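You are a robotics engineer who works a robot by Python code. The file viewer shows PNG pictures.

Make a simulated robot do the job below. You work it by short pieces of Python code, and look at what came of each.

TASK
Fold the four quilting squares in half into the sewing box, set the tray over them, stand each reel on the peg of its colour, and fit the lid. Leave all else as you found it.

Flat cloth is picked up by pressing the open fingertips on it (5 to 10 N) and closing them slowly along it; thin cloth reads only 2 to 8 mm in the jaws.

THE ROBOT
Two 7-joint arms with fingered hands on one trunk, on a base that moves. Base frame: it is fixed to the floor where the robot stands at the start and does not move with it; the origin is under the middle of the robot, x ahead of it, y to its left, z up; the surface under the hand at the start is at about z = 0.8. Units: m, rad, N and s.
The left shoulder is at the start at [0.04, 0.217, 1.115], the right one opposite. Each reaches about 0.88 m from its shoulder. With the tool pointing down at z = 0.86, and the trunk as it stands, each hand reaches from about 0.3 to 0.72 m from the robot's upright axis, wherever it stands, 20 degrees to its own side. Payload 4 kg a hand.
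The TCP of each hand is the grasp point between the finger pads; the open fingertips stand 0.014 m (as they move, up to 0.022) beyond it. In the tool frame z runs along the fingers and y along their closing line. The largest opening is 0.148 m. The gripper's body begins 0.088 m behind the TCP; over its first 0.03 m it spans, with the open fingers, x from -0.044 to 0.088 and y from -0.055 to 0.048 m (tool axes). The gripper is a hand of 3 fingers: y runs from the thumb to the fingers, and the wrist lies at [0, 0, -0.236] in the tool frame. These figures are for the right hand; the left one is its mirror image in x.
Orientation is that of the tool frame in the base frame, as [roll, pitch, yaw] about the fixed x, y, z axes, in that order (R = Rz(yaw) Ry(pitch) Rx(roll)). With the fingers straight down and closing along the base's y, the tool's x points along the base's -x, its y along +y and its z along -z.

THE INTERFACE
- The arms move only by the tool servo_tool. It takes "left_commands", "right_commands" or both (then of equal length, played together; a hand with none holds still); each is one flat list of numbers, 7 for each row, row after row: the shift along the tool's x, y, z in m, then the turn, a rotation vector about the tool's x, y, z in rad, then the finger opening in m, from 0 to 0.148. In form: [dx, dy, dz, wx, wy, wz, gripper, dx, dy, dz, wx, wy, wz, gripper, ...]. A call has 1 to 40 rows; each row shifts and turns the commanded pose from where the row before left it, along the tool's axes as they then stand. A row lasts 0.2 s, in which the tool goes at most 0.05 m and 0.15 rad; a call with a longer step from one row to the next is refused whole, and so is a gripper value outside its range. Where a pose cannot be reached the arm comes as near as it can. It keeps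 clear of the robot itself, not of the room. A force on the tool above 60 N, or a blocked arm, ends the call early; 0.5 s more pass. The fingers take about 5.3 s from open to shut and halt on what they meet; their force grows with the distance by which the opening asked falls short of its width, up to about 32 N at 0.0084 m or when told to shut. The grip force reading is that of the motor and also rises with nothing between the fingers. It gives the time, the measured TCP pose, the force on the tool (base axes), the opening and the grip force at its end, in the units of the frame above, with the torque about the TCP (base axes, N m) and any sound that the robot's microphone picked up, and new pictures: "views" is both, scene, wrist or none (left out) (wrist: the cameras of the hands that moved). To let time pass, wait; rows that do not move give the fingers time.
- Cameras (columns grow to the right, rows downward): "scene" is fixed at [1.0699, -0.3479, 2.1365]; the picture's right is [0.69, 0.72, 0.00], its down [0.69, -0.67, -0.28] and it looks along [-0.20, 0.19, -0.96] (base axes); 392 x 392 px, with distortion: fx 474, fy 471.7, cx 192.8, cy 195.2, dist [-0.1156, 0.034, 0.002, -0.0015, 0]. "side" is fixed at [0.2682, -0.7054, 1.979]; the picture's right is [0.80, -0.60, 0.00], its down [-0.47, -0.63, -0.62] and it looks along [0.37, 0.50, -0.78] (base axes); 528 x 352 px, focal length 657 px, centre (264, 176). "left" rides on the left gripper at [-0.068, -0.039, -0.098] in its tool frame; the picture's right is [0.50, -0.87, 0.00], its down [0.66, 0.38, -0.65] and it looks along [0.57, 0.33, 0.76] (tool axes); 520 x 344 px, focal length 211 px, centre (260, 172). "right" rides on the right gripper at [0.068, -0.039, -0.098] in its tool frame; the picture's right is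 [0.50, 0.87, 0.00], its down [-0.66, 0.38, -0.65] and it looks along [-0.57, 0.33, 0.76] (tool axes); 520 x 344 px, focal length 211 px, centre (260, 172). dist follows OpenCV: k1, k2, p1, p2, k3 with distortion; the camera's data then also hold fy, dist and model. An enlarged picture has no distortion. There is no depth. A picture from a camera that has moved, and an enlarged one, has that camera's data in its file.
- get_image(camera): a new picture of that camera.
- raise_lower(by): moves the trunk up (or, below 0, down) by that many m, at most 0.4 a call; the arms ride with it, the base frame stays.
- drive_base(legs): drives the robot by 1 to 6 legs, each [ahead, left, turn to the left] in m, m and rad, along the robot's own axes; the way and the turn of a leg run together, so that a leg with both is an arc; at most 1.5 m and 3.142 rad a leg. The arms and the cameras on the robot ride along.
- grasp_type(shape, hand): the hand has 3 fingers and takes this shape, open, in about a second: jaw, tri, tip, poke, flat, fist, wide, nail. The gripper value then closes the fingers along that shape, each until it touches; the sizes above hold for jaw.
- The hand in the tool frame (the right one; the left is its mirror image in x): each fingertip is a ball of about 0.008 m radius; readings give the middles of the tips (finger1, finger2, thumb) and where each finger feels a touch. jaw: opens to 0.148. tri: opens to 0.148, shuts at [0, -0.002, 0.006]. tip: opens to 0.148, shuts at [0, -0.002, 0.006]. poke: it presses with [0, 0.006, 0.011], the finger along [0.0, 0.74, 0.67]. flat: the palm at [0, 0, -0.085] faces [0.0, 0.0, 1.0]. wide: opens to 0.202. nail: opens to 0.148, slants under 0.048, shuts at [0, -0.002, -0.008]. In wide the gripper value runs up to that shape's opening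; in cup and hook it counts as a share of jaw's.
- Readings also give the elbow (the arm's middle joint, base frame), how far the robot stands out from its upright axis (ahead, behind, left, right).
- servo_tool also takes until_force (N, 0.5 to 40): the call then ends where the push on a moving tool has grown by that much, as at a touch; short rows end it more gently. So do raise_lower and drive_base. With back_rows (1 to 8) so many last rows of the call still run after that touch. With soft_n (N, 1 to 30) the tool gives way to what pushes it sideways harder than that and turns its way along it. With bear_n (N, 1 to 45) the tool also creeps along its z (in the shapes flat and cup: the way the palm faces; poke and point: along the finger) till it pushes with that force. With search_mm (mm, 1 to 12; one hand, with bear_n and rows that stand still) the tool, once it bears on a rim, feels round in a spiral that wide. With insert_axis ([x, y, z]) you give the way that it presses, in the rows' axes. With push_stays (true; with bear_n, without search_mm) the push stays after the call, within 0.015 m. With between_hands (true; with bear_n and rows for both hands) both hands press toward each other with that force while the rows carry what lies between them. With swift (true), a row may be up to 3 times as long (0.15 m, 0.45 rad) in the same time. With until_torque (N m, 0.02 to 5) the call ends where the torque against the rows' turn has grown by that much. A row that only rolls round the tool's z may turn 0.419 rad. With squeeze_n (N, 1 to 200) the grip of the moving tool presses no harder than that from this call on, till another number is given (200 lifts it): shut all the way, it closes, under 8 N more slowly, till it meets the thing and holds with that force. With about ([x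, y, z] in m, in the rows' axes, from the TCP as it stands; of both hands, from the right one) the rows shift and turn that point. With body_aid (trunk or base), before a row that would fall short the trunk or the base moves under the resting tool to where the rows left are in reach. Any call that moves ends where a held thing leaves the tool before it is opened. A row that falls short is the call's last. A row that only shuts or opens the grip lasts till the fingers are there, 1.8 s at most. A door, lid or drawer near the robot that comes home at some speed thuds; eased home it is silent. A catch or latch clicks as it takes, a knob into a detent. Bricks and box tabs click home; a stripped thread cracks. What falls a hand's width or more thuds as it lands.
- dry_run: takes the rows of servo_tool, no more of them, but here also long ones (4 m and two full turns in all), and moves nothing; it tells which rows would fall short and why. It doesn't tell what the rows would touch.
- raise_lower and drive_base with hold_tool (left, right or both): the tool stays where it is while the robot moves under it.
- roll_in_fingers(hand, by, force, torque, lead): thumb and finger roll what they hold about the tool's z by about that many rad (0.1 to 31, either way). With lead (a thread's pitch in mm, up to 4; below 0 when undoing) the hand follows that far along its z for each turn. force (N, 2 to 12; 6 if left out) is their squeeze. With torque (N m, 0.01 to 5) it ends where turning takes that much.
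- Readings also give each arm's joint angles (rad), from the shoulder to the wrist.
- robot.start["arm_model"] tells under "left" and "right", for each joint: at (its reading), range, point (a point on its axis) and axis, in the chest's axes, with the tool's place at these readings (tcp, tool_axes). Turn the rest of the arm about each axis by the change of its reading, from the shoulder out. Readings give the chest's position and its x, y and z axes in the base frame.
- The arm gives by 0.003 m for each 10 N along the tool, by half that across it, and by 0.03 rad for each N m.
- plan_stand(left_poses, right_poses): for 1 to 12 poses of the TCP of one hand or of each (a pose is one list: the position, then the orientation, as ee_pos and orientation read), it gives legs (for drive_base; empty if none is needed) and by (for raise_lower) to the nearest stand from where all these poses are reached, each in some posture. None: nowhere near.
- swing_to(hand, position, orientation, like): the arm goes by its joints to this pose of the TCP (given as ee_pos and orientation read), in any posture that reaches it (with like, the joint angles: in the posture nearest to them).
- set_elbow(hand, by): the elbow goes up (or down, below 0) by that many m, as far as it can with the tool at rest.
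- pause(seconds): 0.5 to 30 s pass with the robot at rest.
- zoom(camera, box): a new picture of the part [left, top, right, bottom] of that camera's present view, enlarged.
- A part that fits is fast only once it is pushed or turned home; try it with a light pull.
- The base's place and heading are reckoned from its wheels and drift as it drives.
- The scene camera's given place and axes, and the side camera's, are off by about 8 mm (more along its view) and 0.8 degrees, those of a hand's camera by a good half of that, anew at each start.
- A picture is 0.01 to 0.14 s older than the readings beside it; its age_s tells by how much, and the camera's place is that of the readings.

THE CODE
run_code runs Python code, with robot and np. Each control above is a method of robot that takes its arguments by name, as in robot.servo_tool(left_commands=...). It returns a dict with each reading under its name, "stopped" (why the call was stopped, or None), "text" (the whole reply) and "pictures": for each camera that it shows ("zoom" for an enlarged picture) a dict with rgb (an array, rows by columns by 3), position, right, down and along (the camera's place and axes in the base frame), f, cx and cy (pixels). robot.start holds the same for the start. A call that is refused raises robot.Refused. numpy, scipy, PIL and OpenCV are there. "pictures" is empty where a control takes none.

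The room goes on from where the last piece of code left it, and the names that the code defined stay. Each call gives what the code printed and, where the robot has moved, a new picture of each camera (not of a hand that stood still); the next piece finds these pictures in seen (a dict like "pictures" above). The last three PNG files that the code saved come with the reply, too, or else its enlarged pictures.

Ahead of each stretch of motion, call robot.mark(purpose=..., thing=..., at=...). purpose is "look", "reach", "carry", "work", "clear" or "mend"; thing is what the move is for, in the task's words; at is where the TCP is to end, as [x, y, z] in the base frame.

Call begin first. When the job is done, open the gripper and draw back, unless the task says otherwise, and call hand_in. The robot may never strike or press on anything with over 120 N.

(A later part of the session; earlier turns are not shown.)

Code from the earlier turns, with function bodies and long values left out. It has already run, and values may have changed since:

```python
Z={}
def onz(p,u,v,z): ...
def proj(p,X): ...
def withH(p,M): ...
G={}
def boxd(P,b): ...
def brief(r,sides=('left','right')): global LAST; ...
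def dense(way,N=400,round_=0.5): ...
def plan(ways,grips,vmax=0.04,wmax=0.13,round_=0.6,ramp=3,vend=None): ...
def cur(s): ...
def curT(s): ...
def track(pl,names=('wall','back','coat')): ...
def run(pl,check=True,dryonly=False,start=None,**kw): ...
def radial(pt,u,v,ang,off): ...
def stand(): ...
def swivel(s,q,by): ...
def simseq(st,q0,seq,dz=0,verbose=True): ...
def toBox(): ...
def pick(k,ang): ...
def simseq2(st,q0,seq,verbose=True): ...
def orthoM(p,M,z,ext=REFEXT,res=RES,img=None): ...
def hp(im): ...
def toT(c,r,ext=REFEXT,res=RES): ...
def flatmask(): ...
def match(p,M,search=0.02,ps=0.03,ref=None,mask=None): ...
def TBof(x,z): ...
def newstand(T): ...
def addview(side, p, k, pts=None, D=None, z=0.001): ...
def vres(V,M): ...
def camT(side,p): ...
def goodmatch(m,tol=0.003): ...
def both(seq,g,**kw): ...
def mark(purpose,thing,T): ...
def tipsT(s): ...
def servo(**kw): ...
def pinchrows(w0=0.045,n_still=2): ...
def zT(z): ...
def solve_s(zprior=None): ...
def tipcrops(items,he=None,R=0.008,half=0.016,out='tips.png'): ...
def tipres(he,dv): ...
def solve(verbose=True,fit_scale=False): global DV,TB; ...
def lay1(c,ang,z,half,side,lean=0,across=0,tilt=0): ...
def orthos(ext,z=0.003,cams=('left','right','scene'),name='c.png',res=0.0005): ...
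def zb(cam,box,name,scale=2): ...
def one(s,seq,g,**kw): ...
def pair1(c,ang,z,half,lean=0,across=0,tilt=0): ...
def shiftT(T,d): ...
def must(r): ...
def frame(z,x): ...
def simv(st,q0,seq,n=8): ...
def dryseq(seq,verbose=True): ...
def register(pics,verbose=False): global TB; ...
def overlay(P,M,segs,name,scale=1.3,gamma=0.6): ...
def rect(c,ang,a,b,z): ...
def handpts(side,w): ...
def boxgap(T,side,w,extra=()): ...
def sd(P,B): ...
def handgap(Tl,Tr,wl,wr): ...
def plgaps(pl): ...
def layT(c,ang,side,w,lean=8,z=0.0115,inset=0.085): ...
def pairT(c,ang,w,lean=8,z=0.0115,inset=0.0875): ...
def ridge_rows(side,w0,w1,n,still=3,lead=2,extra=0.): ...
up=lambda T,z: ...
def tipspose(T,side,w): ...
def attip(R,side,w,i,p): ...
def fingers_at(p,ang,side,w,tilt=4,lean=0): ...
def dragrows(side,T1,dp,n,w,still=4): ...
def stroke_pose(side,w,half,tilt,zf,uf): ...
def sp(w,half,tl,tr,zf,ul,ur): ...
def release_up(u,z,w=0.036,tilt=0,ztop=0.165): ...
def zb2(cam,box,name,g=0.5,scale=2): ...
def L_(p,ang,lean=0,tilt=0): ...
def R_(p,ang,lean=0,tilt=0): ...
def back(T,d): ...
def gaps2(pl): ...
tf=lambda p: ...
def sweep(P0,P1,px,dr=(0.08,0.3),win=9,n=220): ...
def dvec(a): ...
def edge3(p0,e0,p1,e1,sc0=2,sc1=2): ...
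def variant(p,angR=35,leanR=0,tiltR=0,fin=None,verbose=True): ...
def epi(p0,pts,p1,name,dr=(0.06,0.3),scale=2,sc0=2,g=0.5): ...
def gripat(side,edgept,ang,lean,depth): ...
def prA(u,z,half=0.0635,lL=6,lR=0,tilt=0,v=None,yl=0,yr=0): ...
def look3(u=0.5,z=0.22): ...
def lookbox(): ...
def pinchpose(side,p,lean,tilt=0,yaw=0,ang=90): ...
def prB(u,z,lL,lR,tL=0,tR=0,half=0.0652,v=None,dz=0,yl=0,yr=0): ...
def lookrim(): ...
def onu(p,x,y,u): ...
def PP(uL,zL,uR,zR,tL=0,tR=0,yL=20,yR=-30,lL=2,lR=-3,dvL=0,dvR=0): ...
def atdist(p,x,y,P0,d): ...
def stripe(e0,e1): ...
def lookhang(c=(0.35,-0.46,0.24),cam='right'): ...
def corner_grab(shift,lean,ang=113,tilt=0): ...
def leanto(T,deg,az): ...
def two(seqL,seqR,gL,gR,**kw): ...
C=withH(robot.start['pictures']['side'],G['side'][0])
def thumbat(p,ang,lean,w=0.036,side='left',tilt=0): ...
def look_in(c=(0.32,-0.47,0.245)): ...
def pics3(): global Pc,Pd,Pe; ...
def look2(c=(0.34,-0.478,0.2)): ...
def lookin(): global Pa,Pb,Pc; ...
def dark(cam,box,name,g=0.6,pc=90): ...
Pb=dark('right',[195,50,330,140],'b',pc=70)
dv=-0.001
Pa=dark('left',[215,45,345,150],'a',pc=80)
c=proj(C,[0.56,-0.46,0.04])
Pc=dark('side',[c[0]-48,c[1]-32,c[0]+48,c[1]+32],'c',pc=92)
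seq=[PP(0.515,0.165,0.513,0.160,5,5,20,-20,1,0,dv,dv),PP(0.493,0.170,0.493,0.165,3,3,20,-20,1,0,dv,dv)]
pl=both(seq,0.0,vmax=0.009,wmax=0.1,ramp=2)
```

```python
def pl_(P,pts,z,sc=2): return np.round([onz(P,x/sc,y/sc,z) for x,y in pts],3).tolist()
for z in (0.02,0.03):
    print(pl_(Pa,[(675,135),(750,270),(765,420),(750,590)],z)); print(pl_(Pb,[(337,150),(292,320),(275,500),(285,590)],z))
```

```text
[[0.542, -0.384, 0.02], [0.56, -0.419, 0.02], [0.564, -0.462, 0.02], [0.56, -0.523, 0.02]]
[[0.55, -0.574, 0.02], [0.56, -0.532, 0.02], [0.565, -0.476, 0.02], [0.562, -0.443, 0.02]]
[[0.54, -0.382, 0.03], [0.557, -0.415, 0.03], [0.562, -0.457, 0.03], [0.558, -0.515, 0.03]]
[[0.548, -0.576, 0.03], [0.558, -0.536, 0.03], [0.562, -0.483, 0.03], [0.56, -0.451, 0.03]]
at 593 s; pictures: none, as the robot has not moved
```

```python
seq=[PP(0.494,0.148,0.494,0.144,3,3,20,-20,1,0,dv,dv),PP(0.502,0.12,0.502,0.117,3,3,20,-20,0,-1,dv,dv),PP(0.513,0.098,0.513,0.095,4,4,20,-20,-1,-1,dv,dv)]
pl=both(seq,0.0,vmax=0.01,wmax=0.1,ramp=2); gaps2(pl)
r=run(pl)
def lookin():
    c=proj(C,[0.5,-0.478,0.1]); x=min(c[0],528-85); zb2('side',[x-85,c[1]-57,x+85,c[1]+57],'c',scale=2)
    zb2('left',[120,30,400,220],'a',scale=2,g=0.42); zb2('right',[120,30,400,220],'b',scale=2,g=0.42)
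    global Pa,Pb,Pc
    Pa=withH(Z['a'],camT('left',Z['a'])); Pb=withH(Z['b'],camT('right',Z['b'])); Pc=withH(Z['c'],G['side'][0])
lookin()
```

```text
arm gap -0.017 hand gap 0.042 box {'left': (0.0164, '+v'), 'right': (0.0135, '-v')} room {'left': {'coat': 0.191, 'back': 0.093, 'wall': 0.343}, 'right': {'coat': 0.122, 'back': 0.149, 'wall': 0.51}} rows 9
9 rows
t 595.3 stopped: None | robot [0.8848, -0.801, 1.099]
  left pos [ 1.0296 -0.2245  0.9036] F [1.1, -0.8, 0.4] T [-0.17, 0.08, -0.02] w 0.0 gf 15.2 q [1.58, 0.463, -1.494, 1.447, -2.238, 1.936, -0.112] elb [0.742, -0.3001, 1.12]
  right pos [ 1.0716 -0.3694  0.9003] F [-0.3, 1.8, 0.0] T [-0.04, 0.06, 0.05] w 0.0 gf 15.6 q [1.874, 0.086, -1.906, 1.628, 2.283, -1.567, -0.049] elb [1.257, -0.55, 1.215]
  >> left joints allow a turn about the tool's z of: [2.967, -3.491]
  >> right joints allow a turn about the tool's z of: [3.665, -3.665]
  >> stops so far: 1
at 596 s; pictures: scene, right, left, side, c.png, a.png, b.png
```

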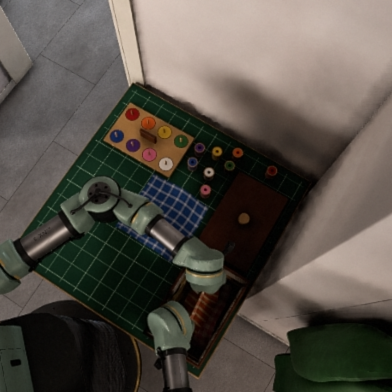

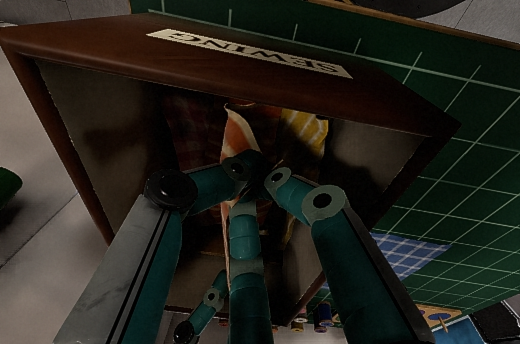

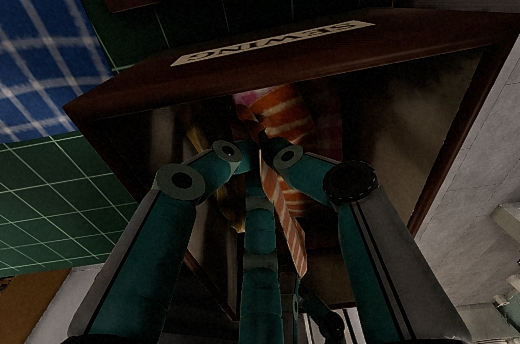

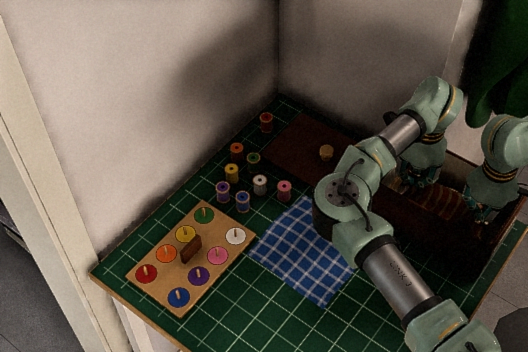

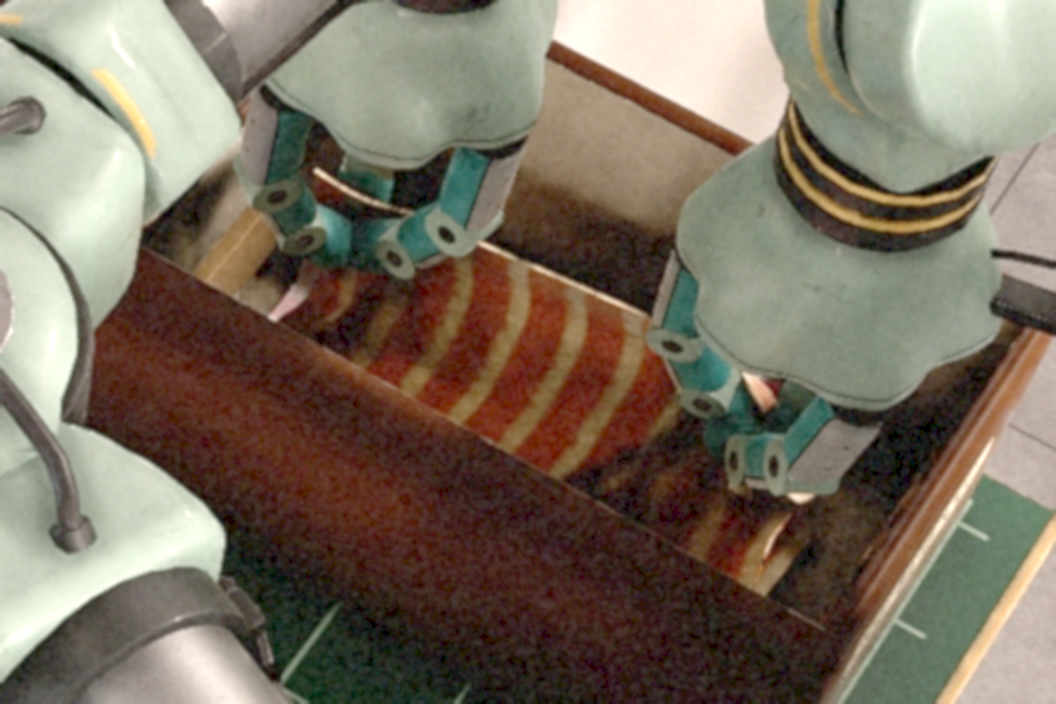

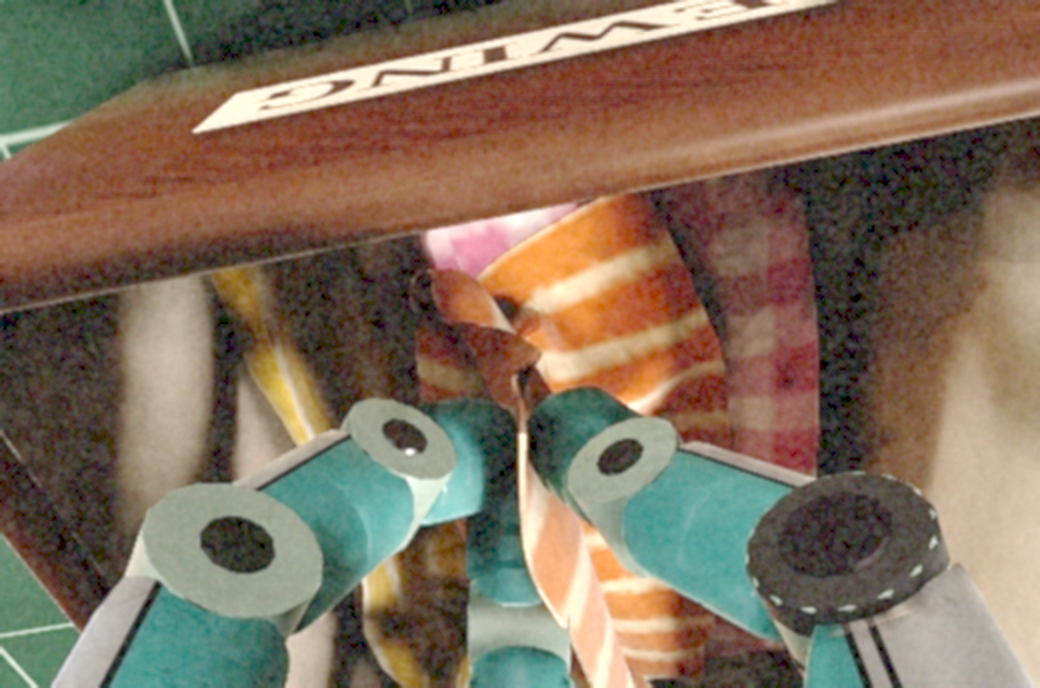

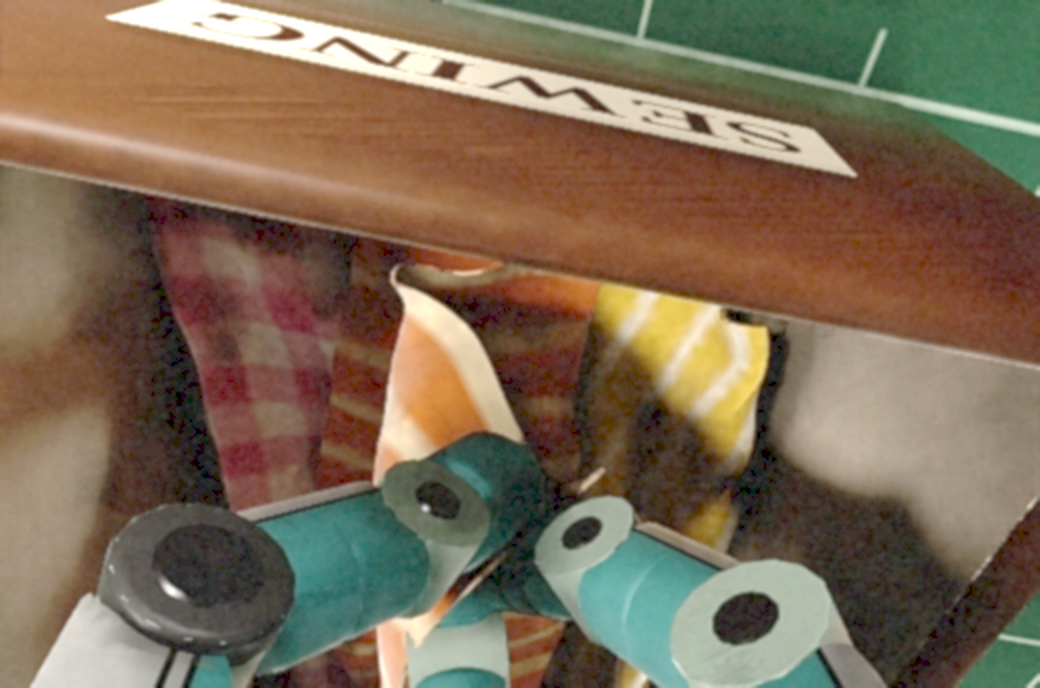

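```python
for z in (0.02,0.03):
    print('edge',pl_(Pa,[(650,195),(695,290),(722,370),(725,440),(700,660)],z),pl_(Pb,[(352,255),(330,400),(318,470)],z))
    print('fold',pl_(Pa,[(415,290),(418,380),(468,560)],z),pl_(Pb,[(600,285),(585,370),(580,470),(560,640)],z))
E=edge3(Pb,[(600,285),(500,265),(450,275),(397,268),(405,290),(470,340),(520,435)],Pc,[(745,590),(770,545),(785,515),(810,497)])
Pa=dark('left',[200,75,330,160],'a',pc=90); Pb=dark('right',[200,85,330,170],'b',pc=85)
```

```text
edge [[0.546, -0.388, 0.02], [0.555, -0.413, 0.02], [0.562, -0.437, 0.02], [0.563, -0.459, 0.02], [0.554, -0.554, 0.02]] [[0.556, -0.557, 0.02], [0.561, -0.516, 0.02], [0.564, -0.492, 0.02]]
fold [[0.488, -0.4, 0.02], [0.483, -0.424, 0.02], [0.482, -0.489, 0.02]] [[0.498, -0.562, 0.02], [0.496, -0.539, 0.02], [0.49, -0.508, 0.02], [0.481, -0.438, 0.02]]
edge [[0.544, -0.385, 0.03], [0.553, -0.408, 0.03], [0.559, -0.431, 0.03], [0.56, -0.452, 0.03], [0.552, -0.542, 0.03]] [[0.554, -0.561, 0.03], [0.558, -0.523, 0.03], [0.561, -0.5, 0.03]]
fold [[0.49, -0.396, 0.03], [0.485, -0.419, 0.03], [0.484, -0.48, 0.03]] [[0.499, -0.566, 0.03], [0.497, -0.545, 0.03], [0.492, -0.516, 0.03], [0.483, -0.449, 0.03]]
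[600. 285.] [745. 590.] [ 0.5004 -0.5685  0.04  ] 0.0012
[500. 265.] [760. 564.] [ 0.5215 -0.5655  0.0292] 0.0
[450. 275.] [779. 528.] [ 0.5313 -0.565   0.0388] 0.0
[397. 268.] [809. 498.] [ 0.541  -0.5685  0.0485] 0.0
[405. 290.] [810. 497.] [ 0.5376 -0.5683  0.0547] 0.0012
[470. 340.] [809. 498.] [ 0.523  -0.5698  0.0728] 0.0012
[520. 435.] [809. 498.] [ 0.5104 -0.569   0.0928] 0.0046
at 600 s; pictures: a.png, b.png
```

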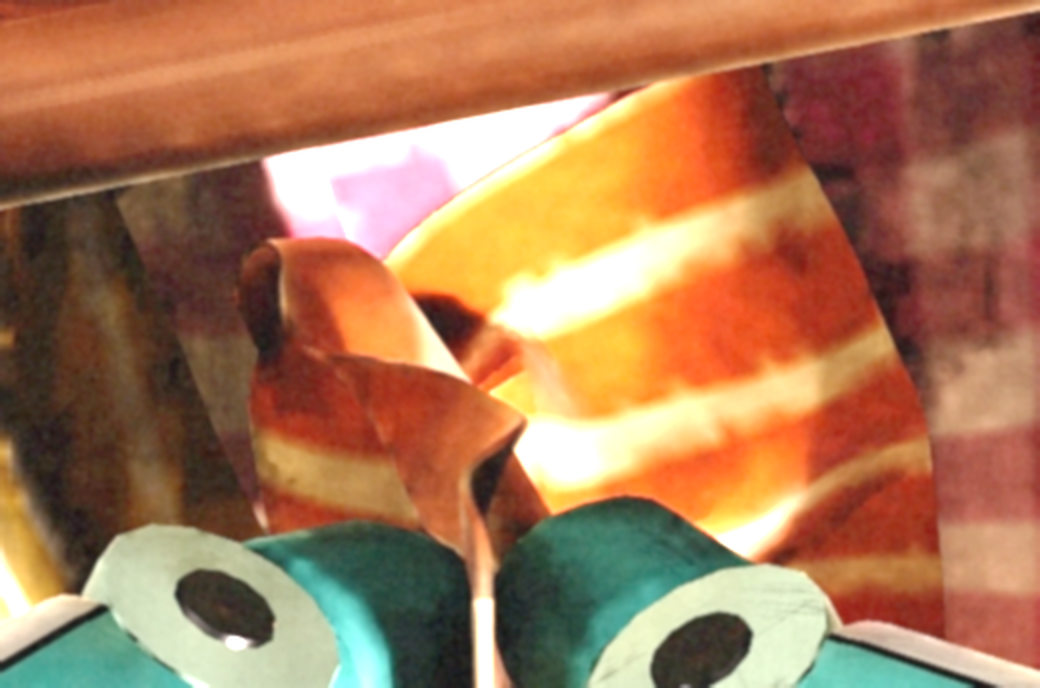

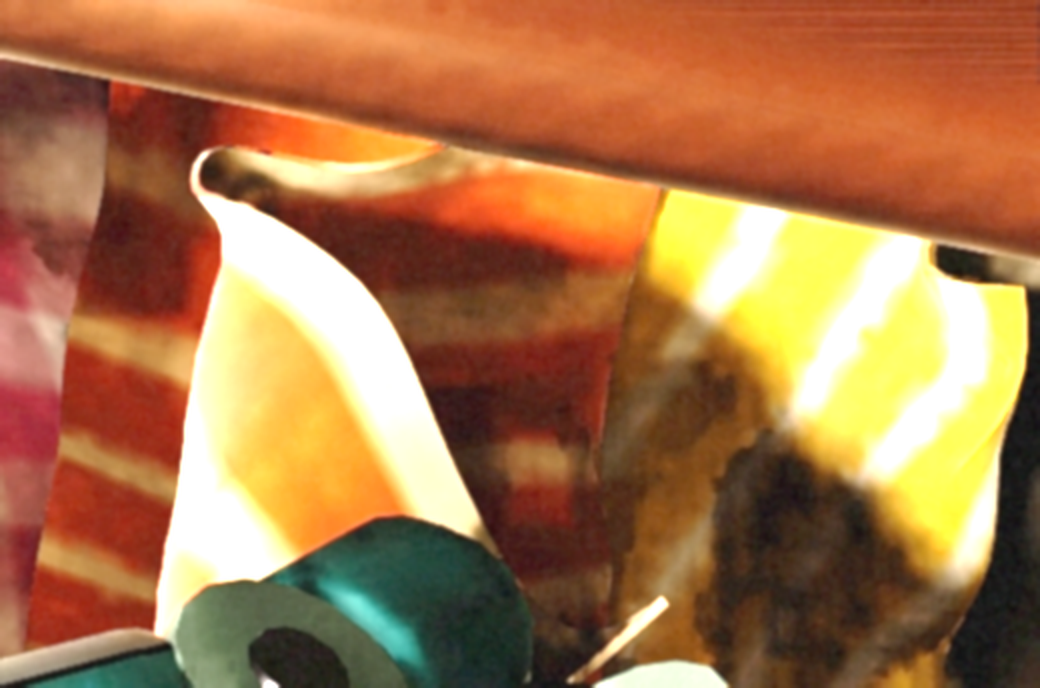

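```python
seq=[PP(0.497,0.117,0.497,0.114,-3,-3,20,-20,0,-1,dv,dv),PP(0.468,0.129,0.468,0.126,-8,-8,20,-20,0,-1,dv,dv)]
pl=both(seq,0.0,vmax=0.009,wmax=0.06,ramp=2); g=gaps2(pl); assert g[2]>0.003
r=run(pl)
lookin()
```

```text
arm gap -0.016 hand gap 0.0423 box {'left': (0.0063, '-u'), 'right': (0.0044, '-u')} room {'left': {'coat': 0.179, 'back': 0.086, 'wall': 0.344}, 'right': {'coat': 0.117, 'back': 0.142, 'wall': 0.51}} rows 8
8 rows
t 602.8 stopped: None | robot [0.8848, -0.801, 1.099]
  left pos [ 0.9878 -0.2361  0.9345] F [1.8, -0.6, 0.1] T [-0.1, 0.22, 0.0] w 0.0 gf 15.2 q [1.714, 0.45, -1.63, 1.4, -2.169, 2.136, -0.265] elb [0.746, -0.3041, 1.162]
  right pos [ 1.0294 -0.3803  0.9316] F [-0.4, 1.5, -0.5] T [-0.05, 0.02, 0.02] w 0.0 gf 14.7 q [1.864, 0.112, -1.799, 1.606, 2.433, -1.552, -0.113] elb [1.265, -0.554, 1.214]
  >> left joints allow a turn about the tool's z of: [2.793, -3.665]
  >> right joints allow a turn about the tool's z of: [3.665, -3.665]
  >> stops so far: 1
at 603 s; pictures: scene, right, left, side, c.png, a.png, b.png
```

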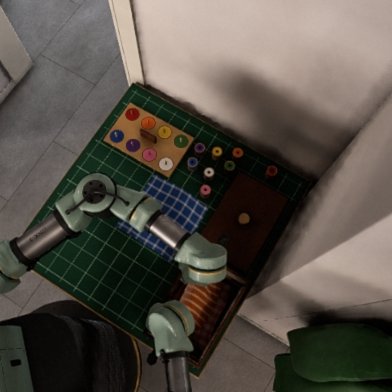

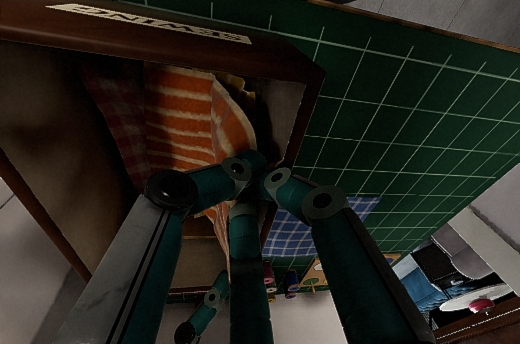

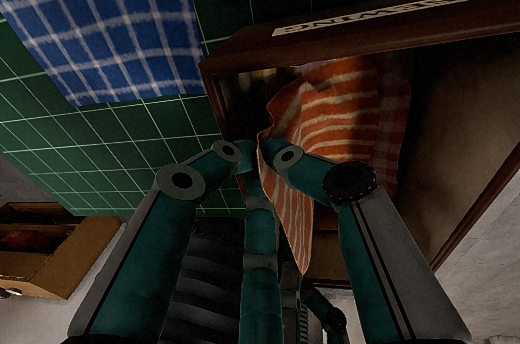

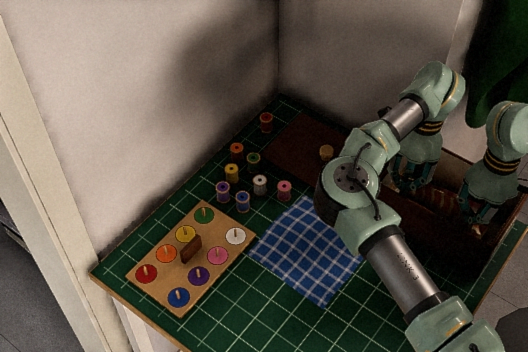

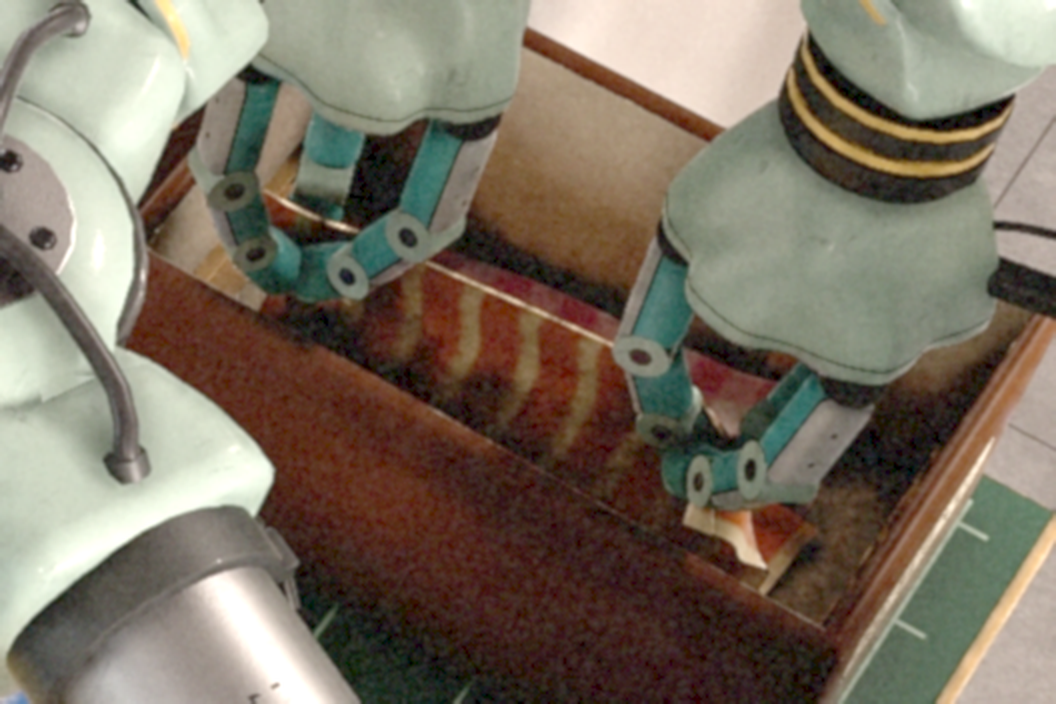

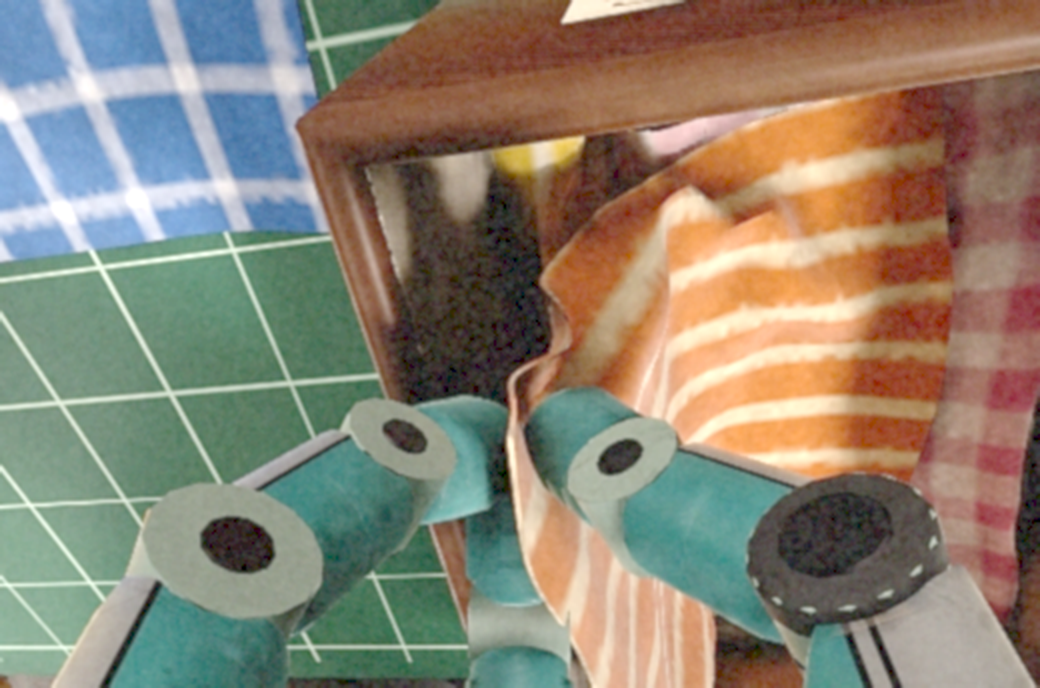

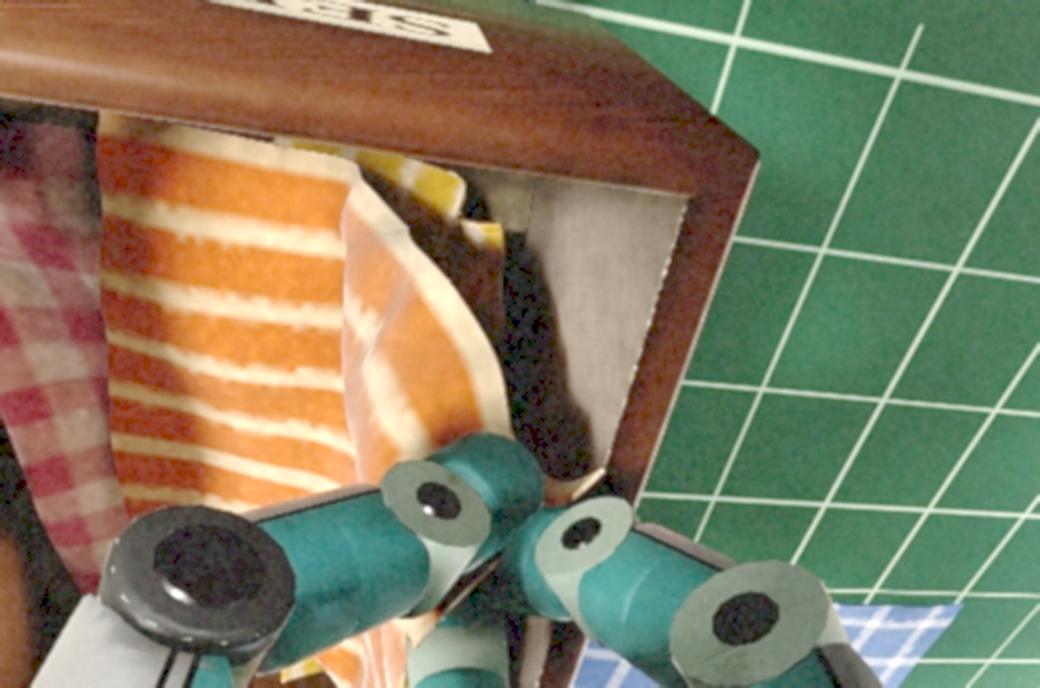

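```python
print('edge',pl_(Pa,[(943,120),(950,270),(935,420)],0.022),pl_(Pb,[(100,115),(105,300),(120,490)],0.022))
print('crease',pl_(Pa,[(690,185),(670,280),(668,400)],0.03),pl_(Pb,[(355,168),(343,270),(350,420)],0.03))
for t in (-8,-16,-24):
  for y in (10,20):
    out=[]
    for z in (0.12,0.11,0.10,0.09,0.08):
        for u in np.arange(0.46,0.52,0.002):
            P=PP(u,z,u,z,t,t,y,-y,0,-1,dv,dv)
            if min(boxgap(P[0],'left',0)[0],boxgap(P[1],'right',0)[0])>0.003: out.append((z,round(u,3))); break
    print(t,y,out)
```

```text
edge [[0.551, -0.389, 0.022], [0.559, -0.426, 0.022], [0.563, -0.474, 0.022]] [[0.552, -0.573, 0.022], [0.558, -0.527, 0.022], [0.563, -0.463, 0.022]]
crease [[0.494, -0.394, 0.03], [0.488, -0.417, 0.03], [0.486, -0.455, 0.03]] [[0.496, -0.571, 0.03], [0.498, -0.546, 0.03], [0.494, -0.501, 0.03]]
-8 10 [(0.12, np.float64(0.47)), (0.11, np.float64(0.478)), (0.1, np.float64(0.48)), (0.09, np.float64(0.482)), (0.08, np.float64(0.484))]
-8 20 [(0.12, np.float64(0.472)), (0.11, np.float64(0.48)), (0.1, np.float64(0.484)), (0.09, np.float64(0.486)), (0.08, np.float64(0.488))]
-16 10 [(0.12, np.float64(0.47)), (0.11, np.float64(0.474)), (0.1, np.float64(0.478)), (0.09, np.float64(0.478)), (0.08, np.float64(0.478))]
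-16 20 [(0.12, np.float64(0.47)), (0.11, np.float64(0.476)), (0.1, np.float64(0.48)), (0.09, np.float64(0.482)), (0.08, np.float64(0.482))]
-24 10 [(0.12, np.float64(0.468)), (0.11, np.float64(0.472)), (0.1, np.float64(0.476)), (0.09, np.float64(0.476)), (0.08, np.float64(0.476))]
-24 20 [(0.12, np.float64(0.47)), (0.11, np.float64(0.474)), (0.1, np.float64(0.478)), (0.09, np.float64(0.478)), (0.08, np.float64(0.478))]
at 603 s; pictures: none, as the robot has not moved
```

```python
seq=[PP(0.474,0.115,0.474,0.113,-14,-14,16,-16,0,-1,dv,dv),PP(0.481,0.098,0.481,0.096,-17,-17,15,-15,0,-1,dv,dv)]
pl=both(seq,0.0,vmax=0.008,wmax=0.05,ramp=2); g=gaps2(pl); assert g[2]>0.002
r=run(pl)
lookin()
```

```text
arm gap -0.008 hand gap 0.0432 box {'left': (0.0035, '-u'), 'right': (0.0027, '-u')} room {'left': {'coat': 0.137, 'back': 0.047, 'wall': 0.344}, 'right': {'coat': 0.093, 'back': 0.122, 'wall': 0.51}} rows 6
6 rows
t 605.6 stopped: None | robot [0.8848, -0.801, 1.099]
  left pos [ 1.0012 -0.232   0.9041] F [1.1, -0.6, 1.1] T [-0.02, 0.05, -0.01] w 0.0 gf 15.2 q [1.707, 0.288, -1.782, 1.168, -2.152, 2.196, -0.475] elb [0.804, -0.314, 1.157]
  right pos [ 1.0423 -0.3778  0.9013] F [-1.3, 0.7, 0.0] T [0.06, -0.14, 0.02] w 0.0 gf 15.2 q [1.714, 0.201, -1.731, 1.566, 2.423, -1.536, -0.316] elb [1.298, -0.561, 1.162]
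  >> left joints allow a turn about the tool's z of: [2.618, -3.84]
  >> right joints allow a turn about the tool's z of: [3.84, -3.491]
  >> stops so far: 1
at 606 s; pictures: scene, right, left, side, c.png, a.png, b.png
```

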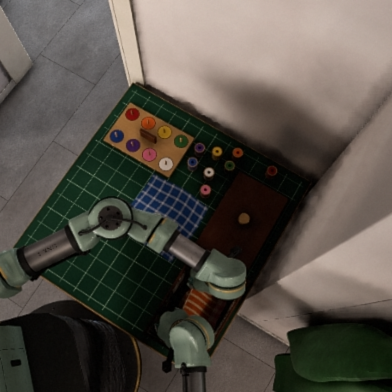

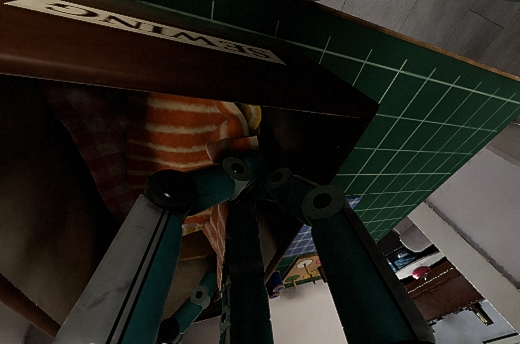

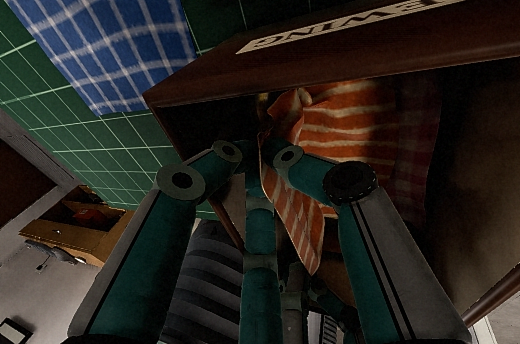

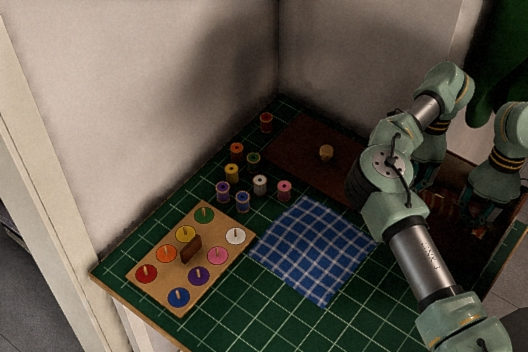

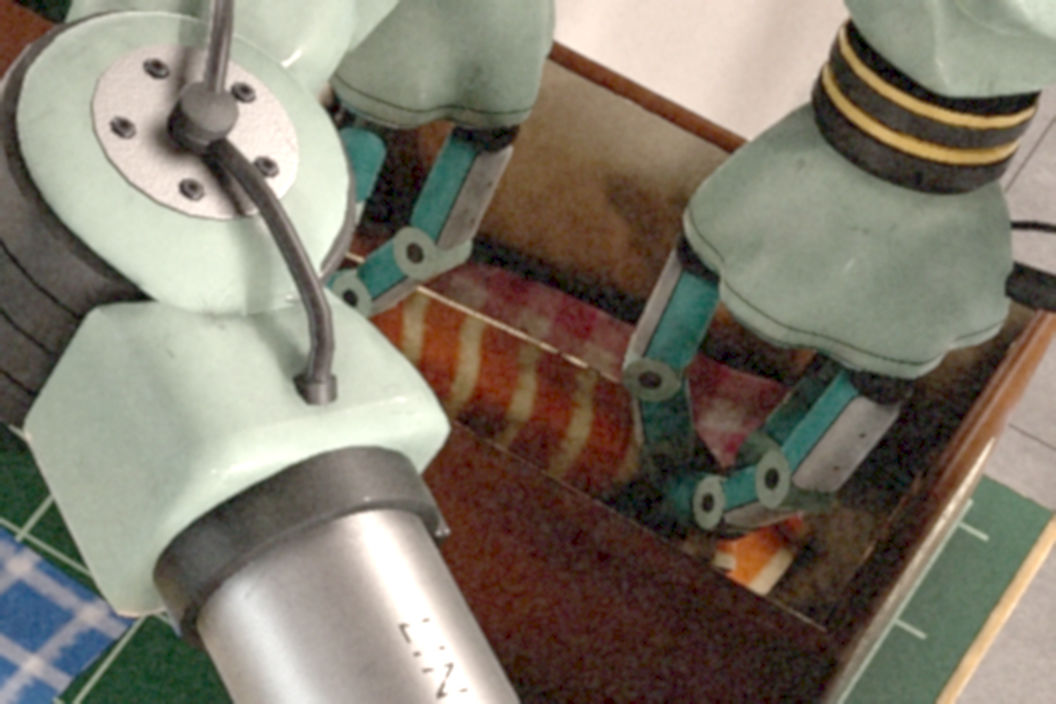

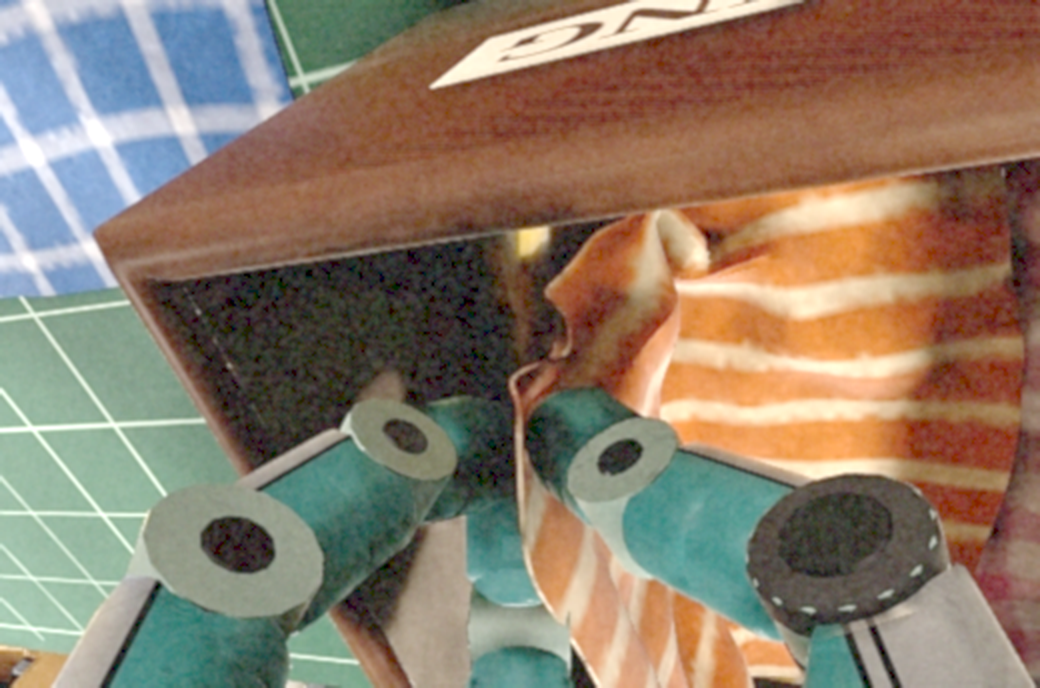

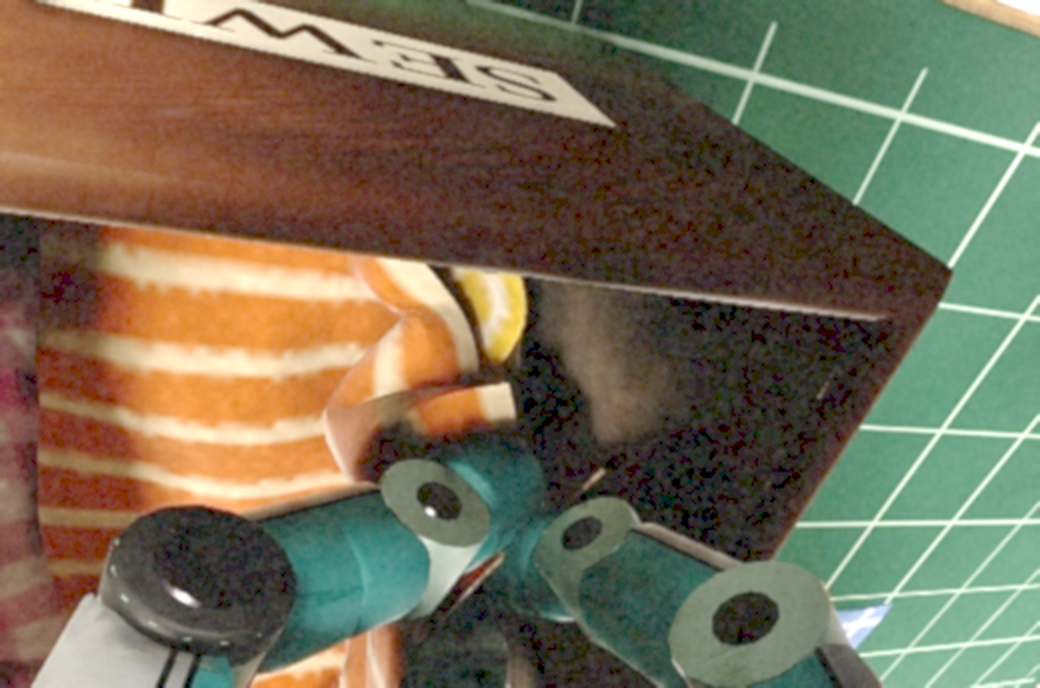

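```python
seq=[PP(0.492,0.082,0.492,0.080,-13,-13,17,-17,0,-1,dv,dv),PP(0.515,0.068,0.515,0.066,-7,-7,20,-20,0,-1,dv,dv),PP(0.535,0.062,0.535,0.06,-2,-2,20,-20,0,-1,dv,dv)]
pl=both(seq,0.0,vmax=0.009,wmax=0.06,ramp=2); g=gaps2(pl); assert g[2]>0.002
r=run(pl)
def lookin(b=(110,60,410,260)):
    c=proj(C,[0.5,-0.478,0.1]); x=min(c[0],528-85); zb2('side',[x-85,c[1]-57,x+85,c[1]+57],'c',scale=2)
    zb2('left',b,'a',scale=2,g=0.42); zb2('right',b,'b',scale=2,g=0.42)
    global Pa,Pb,Pc
    Pa=withH(Z['a'],camT('left',Z['a'])); Pb=withH(Z['b'],camT('right',Z['b'])); Pc=withH(Z['c'],G['side'][0])
lookin()
```

```text
arm gap -0.009 hand gap 0.0431 box {'left': (0.008, '+v'), 'right': (0.0069, '-v')} room {'left': {'coat': 0.137, 'back': 0.047, 'wall': 0.344}, 'right': {'coat': 0.093, 'back': 0.122, 'wall': 0.512}} rows 9
9 rows
t 607.9 stopped: None | robot [0.8848, -0.801, 1.099]
  left pos [ 1.0518 -0.2183  0.8671] F [0.4, -1.3, 0.1] T [-0.05, -0.03, -0.01] w 0.0 gf 14.8 q [1.548, 0.321, -1.555, 1.208, -2.239, 1.965, -0.227] elb [0.793, -0.309, 1.107]
  right pos [ 1.093  -0.3631  0.8658] F [-1.2, 1.5, 0.6] T [0.0, -0.1, 0.04] w 0.0 gf 15.3 q [1.765, 0.161, -1.885, 1.569, 2.255, -1.532, -0.185] elb [1.285, -0.556, 1.175]
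  >> left joints allow a turn about the tool's z of: [2.793, -3.491]
  >> right joints allow a turn about the tool's z of: [3.84, -3.491]
  >> stops so far: 1
at 609 s; pictures: scene, right, left, side, c.png, a.png, b.png
```

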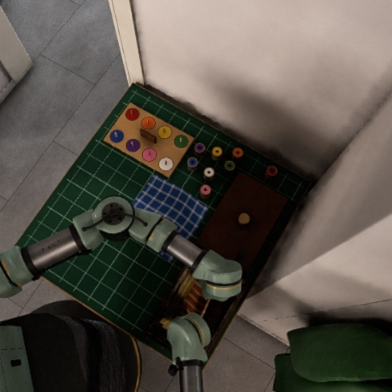

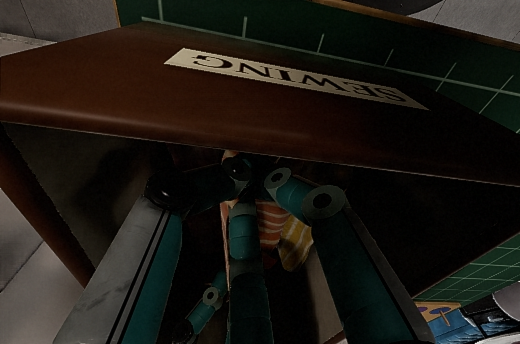

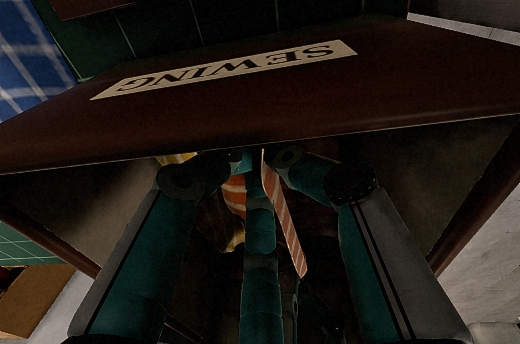

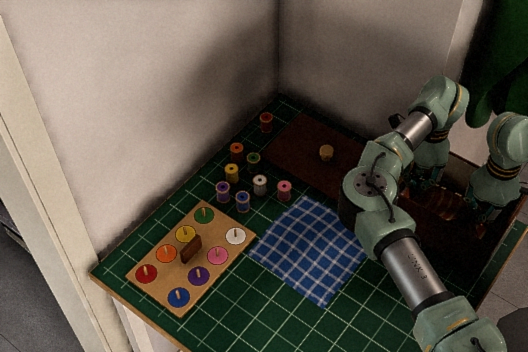

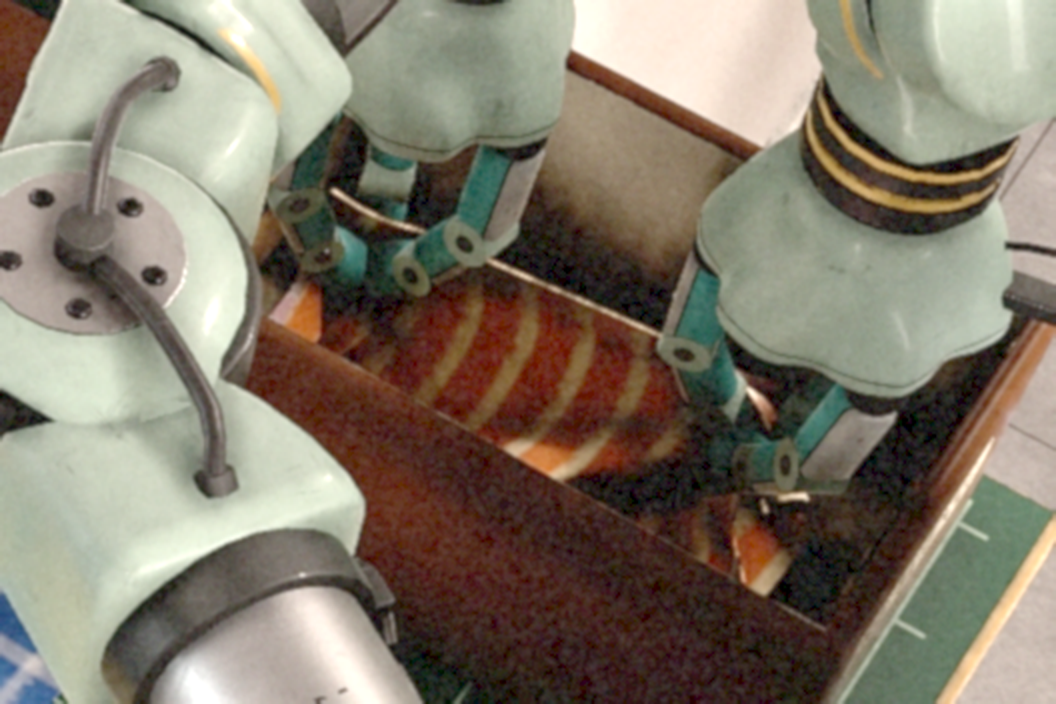

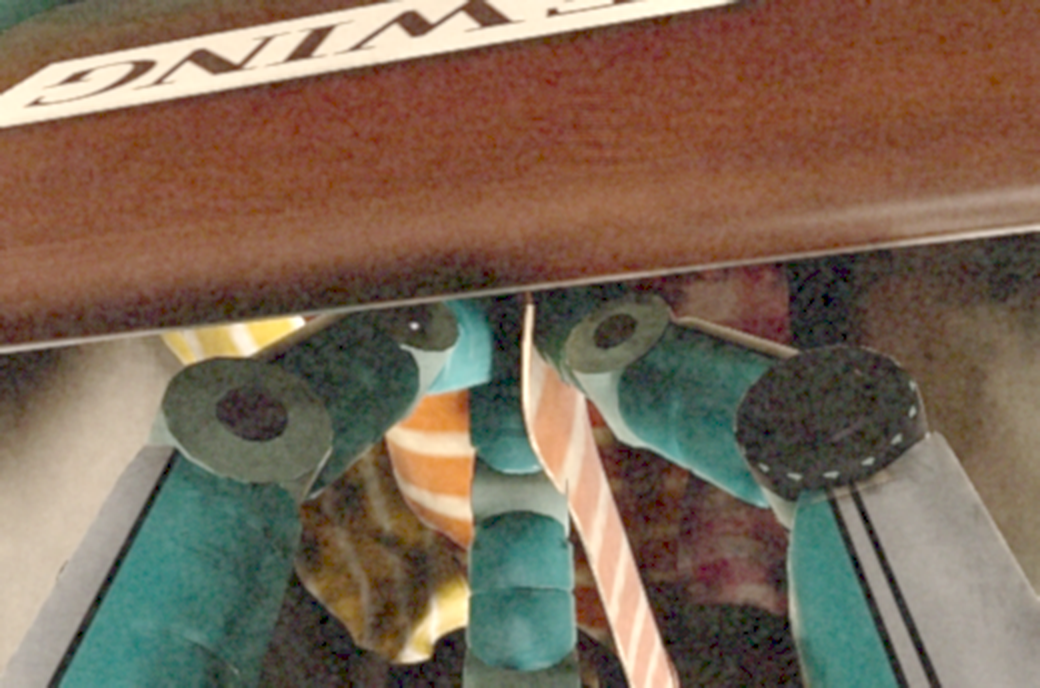

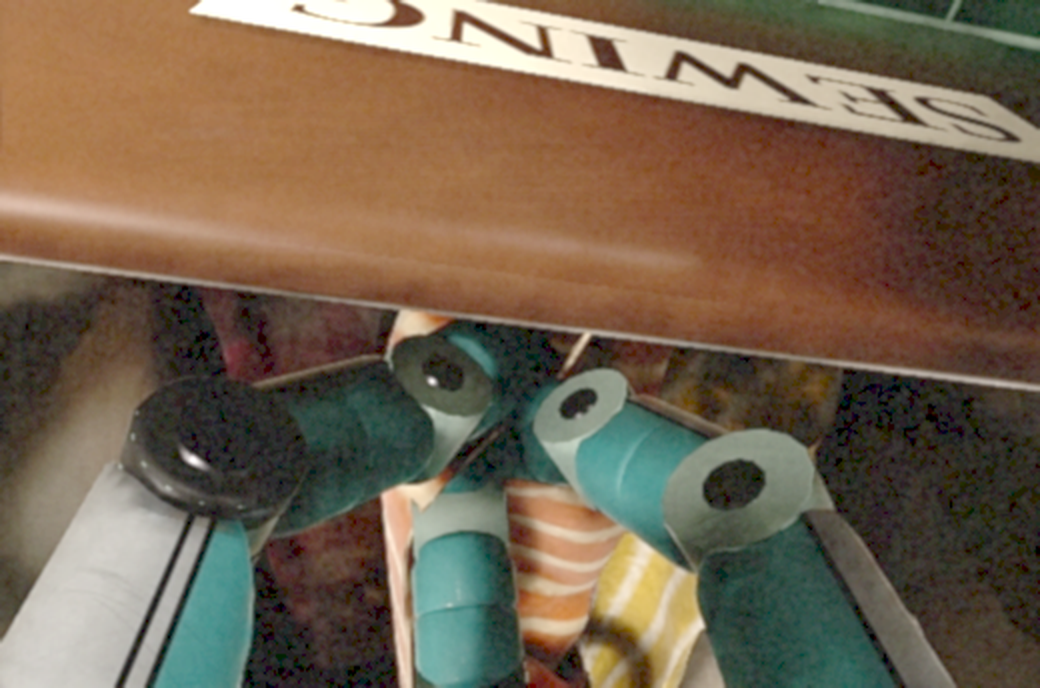

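```python
for z in (0.03,0.04):
    print('fold',pl_(Pa,[(385,435),(400,490),(440,530),(470,550)],z),pl_(Pb,[(622,530),(600,580),(585,630),(525,660)],z))
Cs=withH(robot.start['pictures']['scene'],G['scene'][0]); c=proj(Cs,[0.52,-0.478,0.04]); Ps=dark('scene',[c[0]-42,c[1]-42,c[0]+42,c[1]+42],'c',pc=88)
Pa=dark('left',[180,130,380,262],'a',pc=85); Pb=dark('right',[150,130,350,262],'b',pc=85)
```

```text
fold [[0.487, -0.45, 0.03], [0.485, -0.471, 0.03], [0.492, -0.49, 0.03], [0.498, -0.5, 0.03]] [[0.488, -0.476, 0.03], [0.488, -0.453, 0.03], [0.486, -0.425, 0.03], [0.502, -0.405, 0.03]]
fold [[0.492, -0.441, 0.04], [0.49, -0.46, 0.04], [0.496, -0.477, 0.04], [0.502, -0.487, 0.04]] [[0.493, -0.488, 0.04], [0.493, -0.466, 0.04], [0.491, -0.441, 0.04], [0.506, -0.422, 0.04]]
at 613 s; pictures: c.png, a.png, b.png
```

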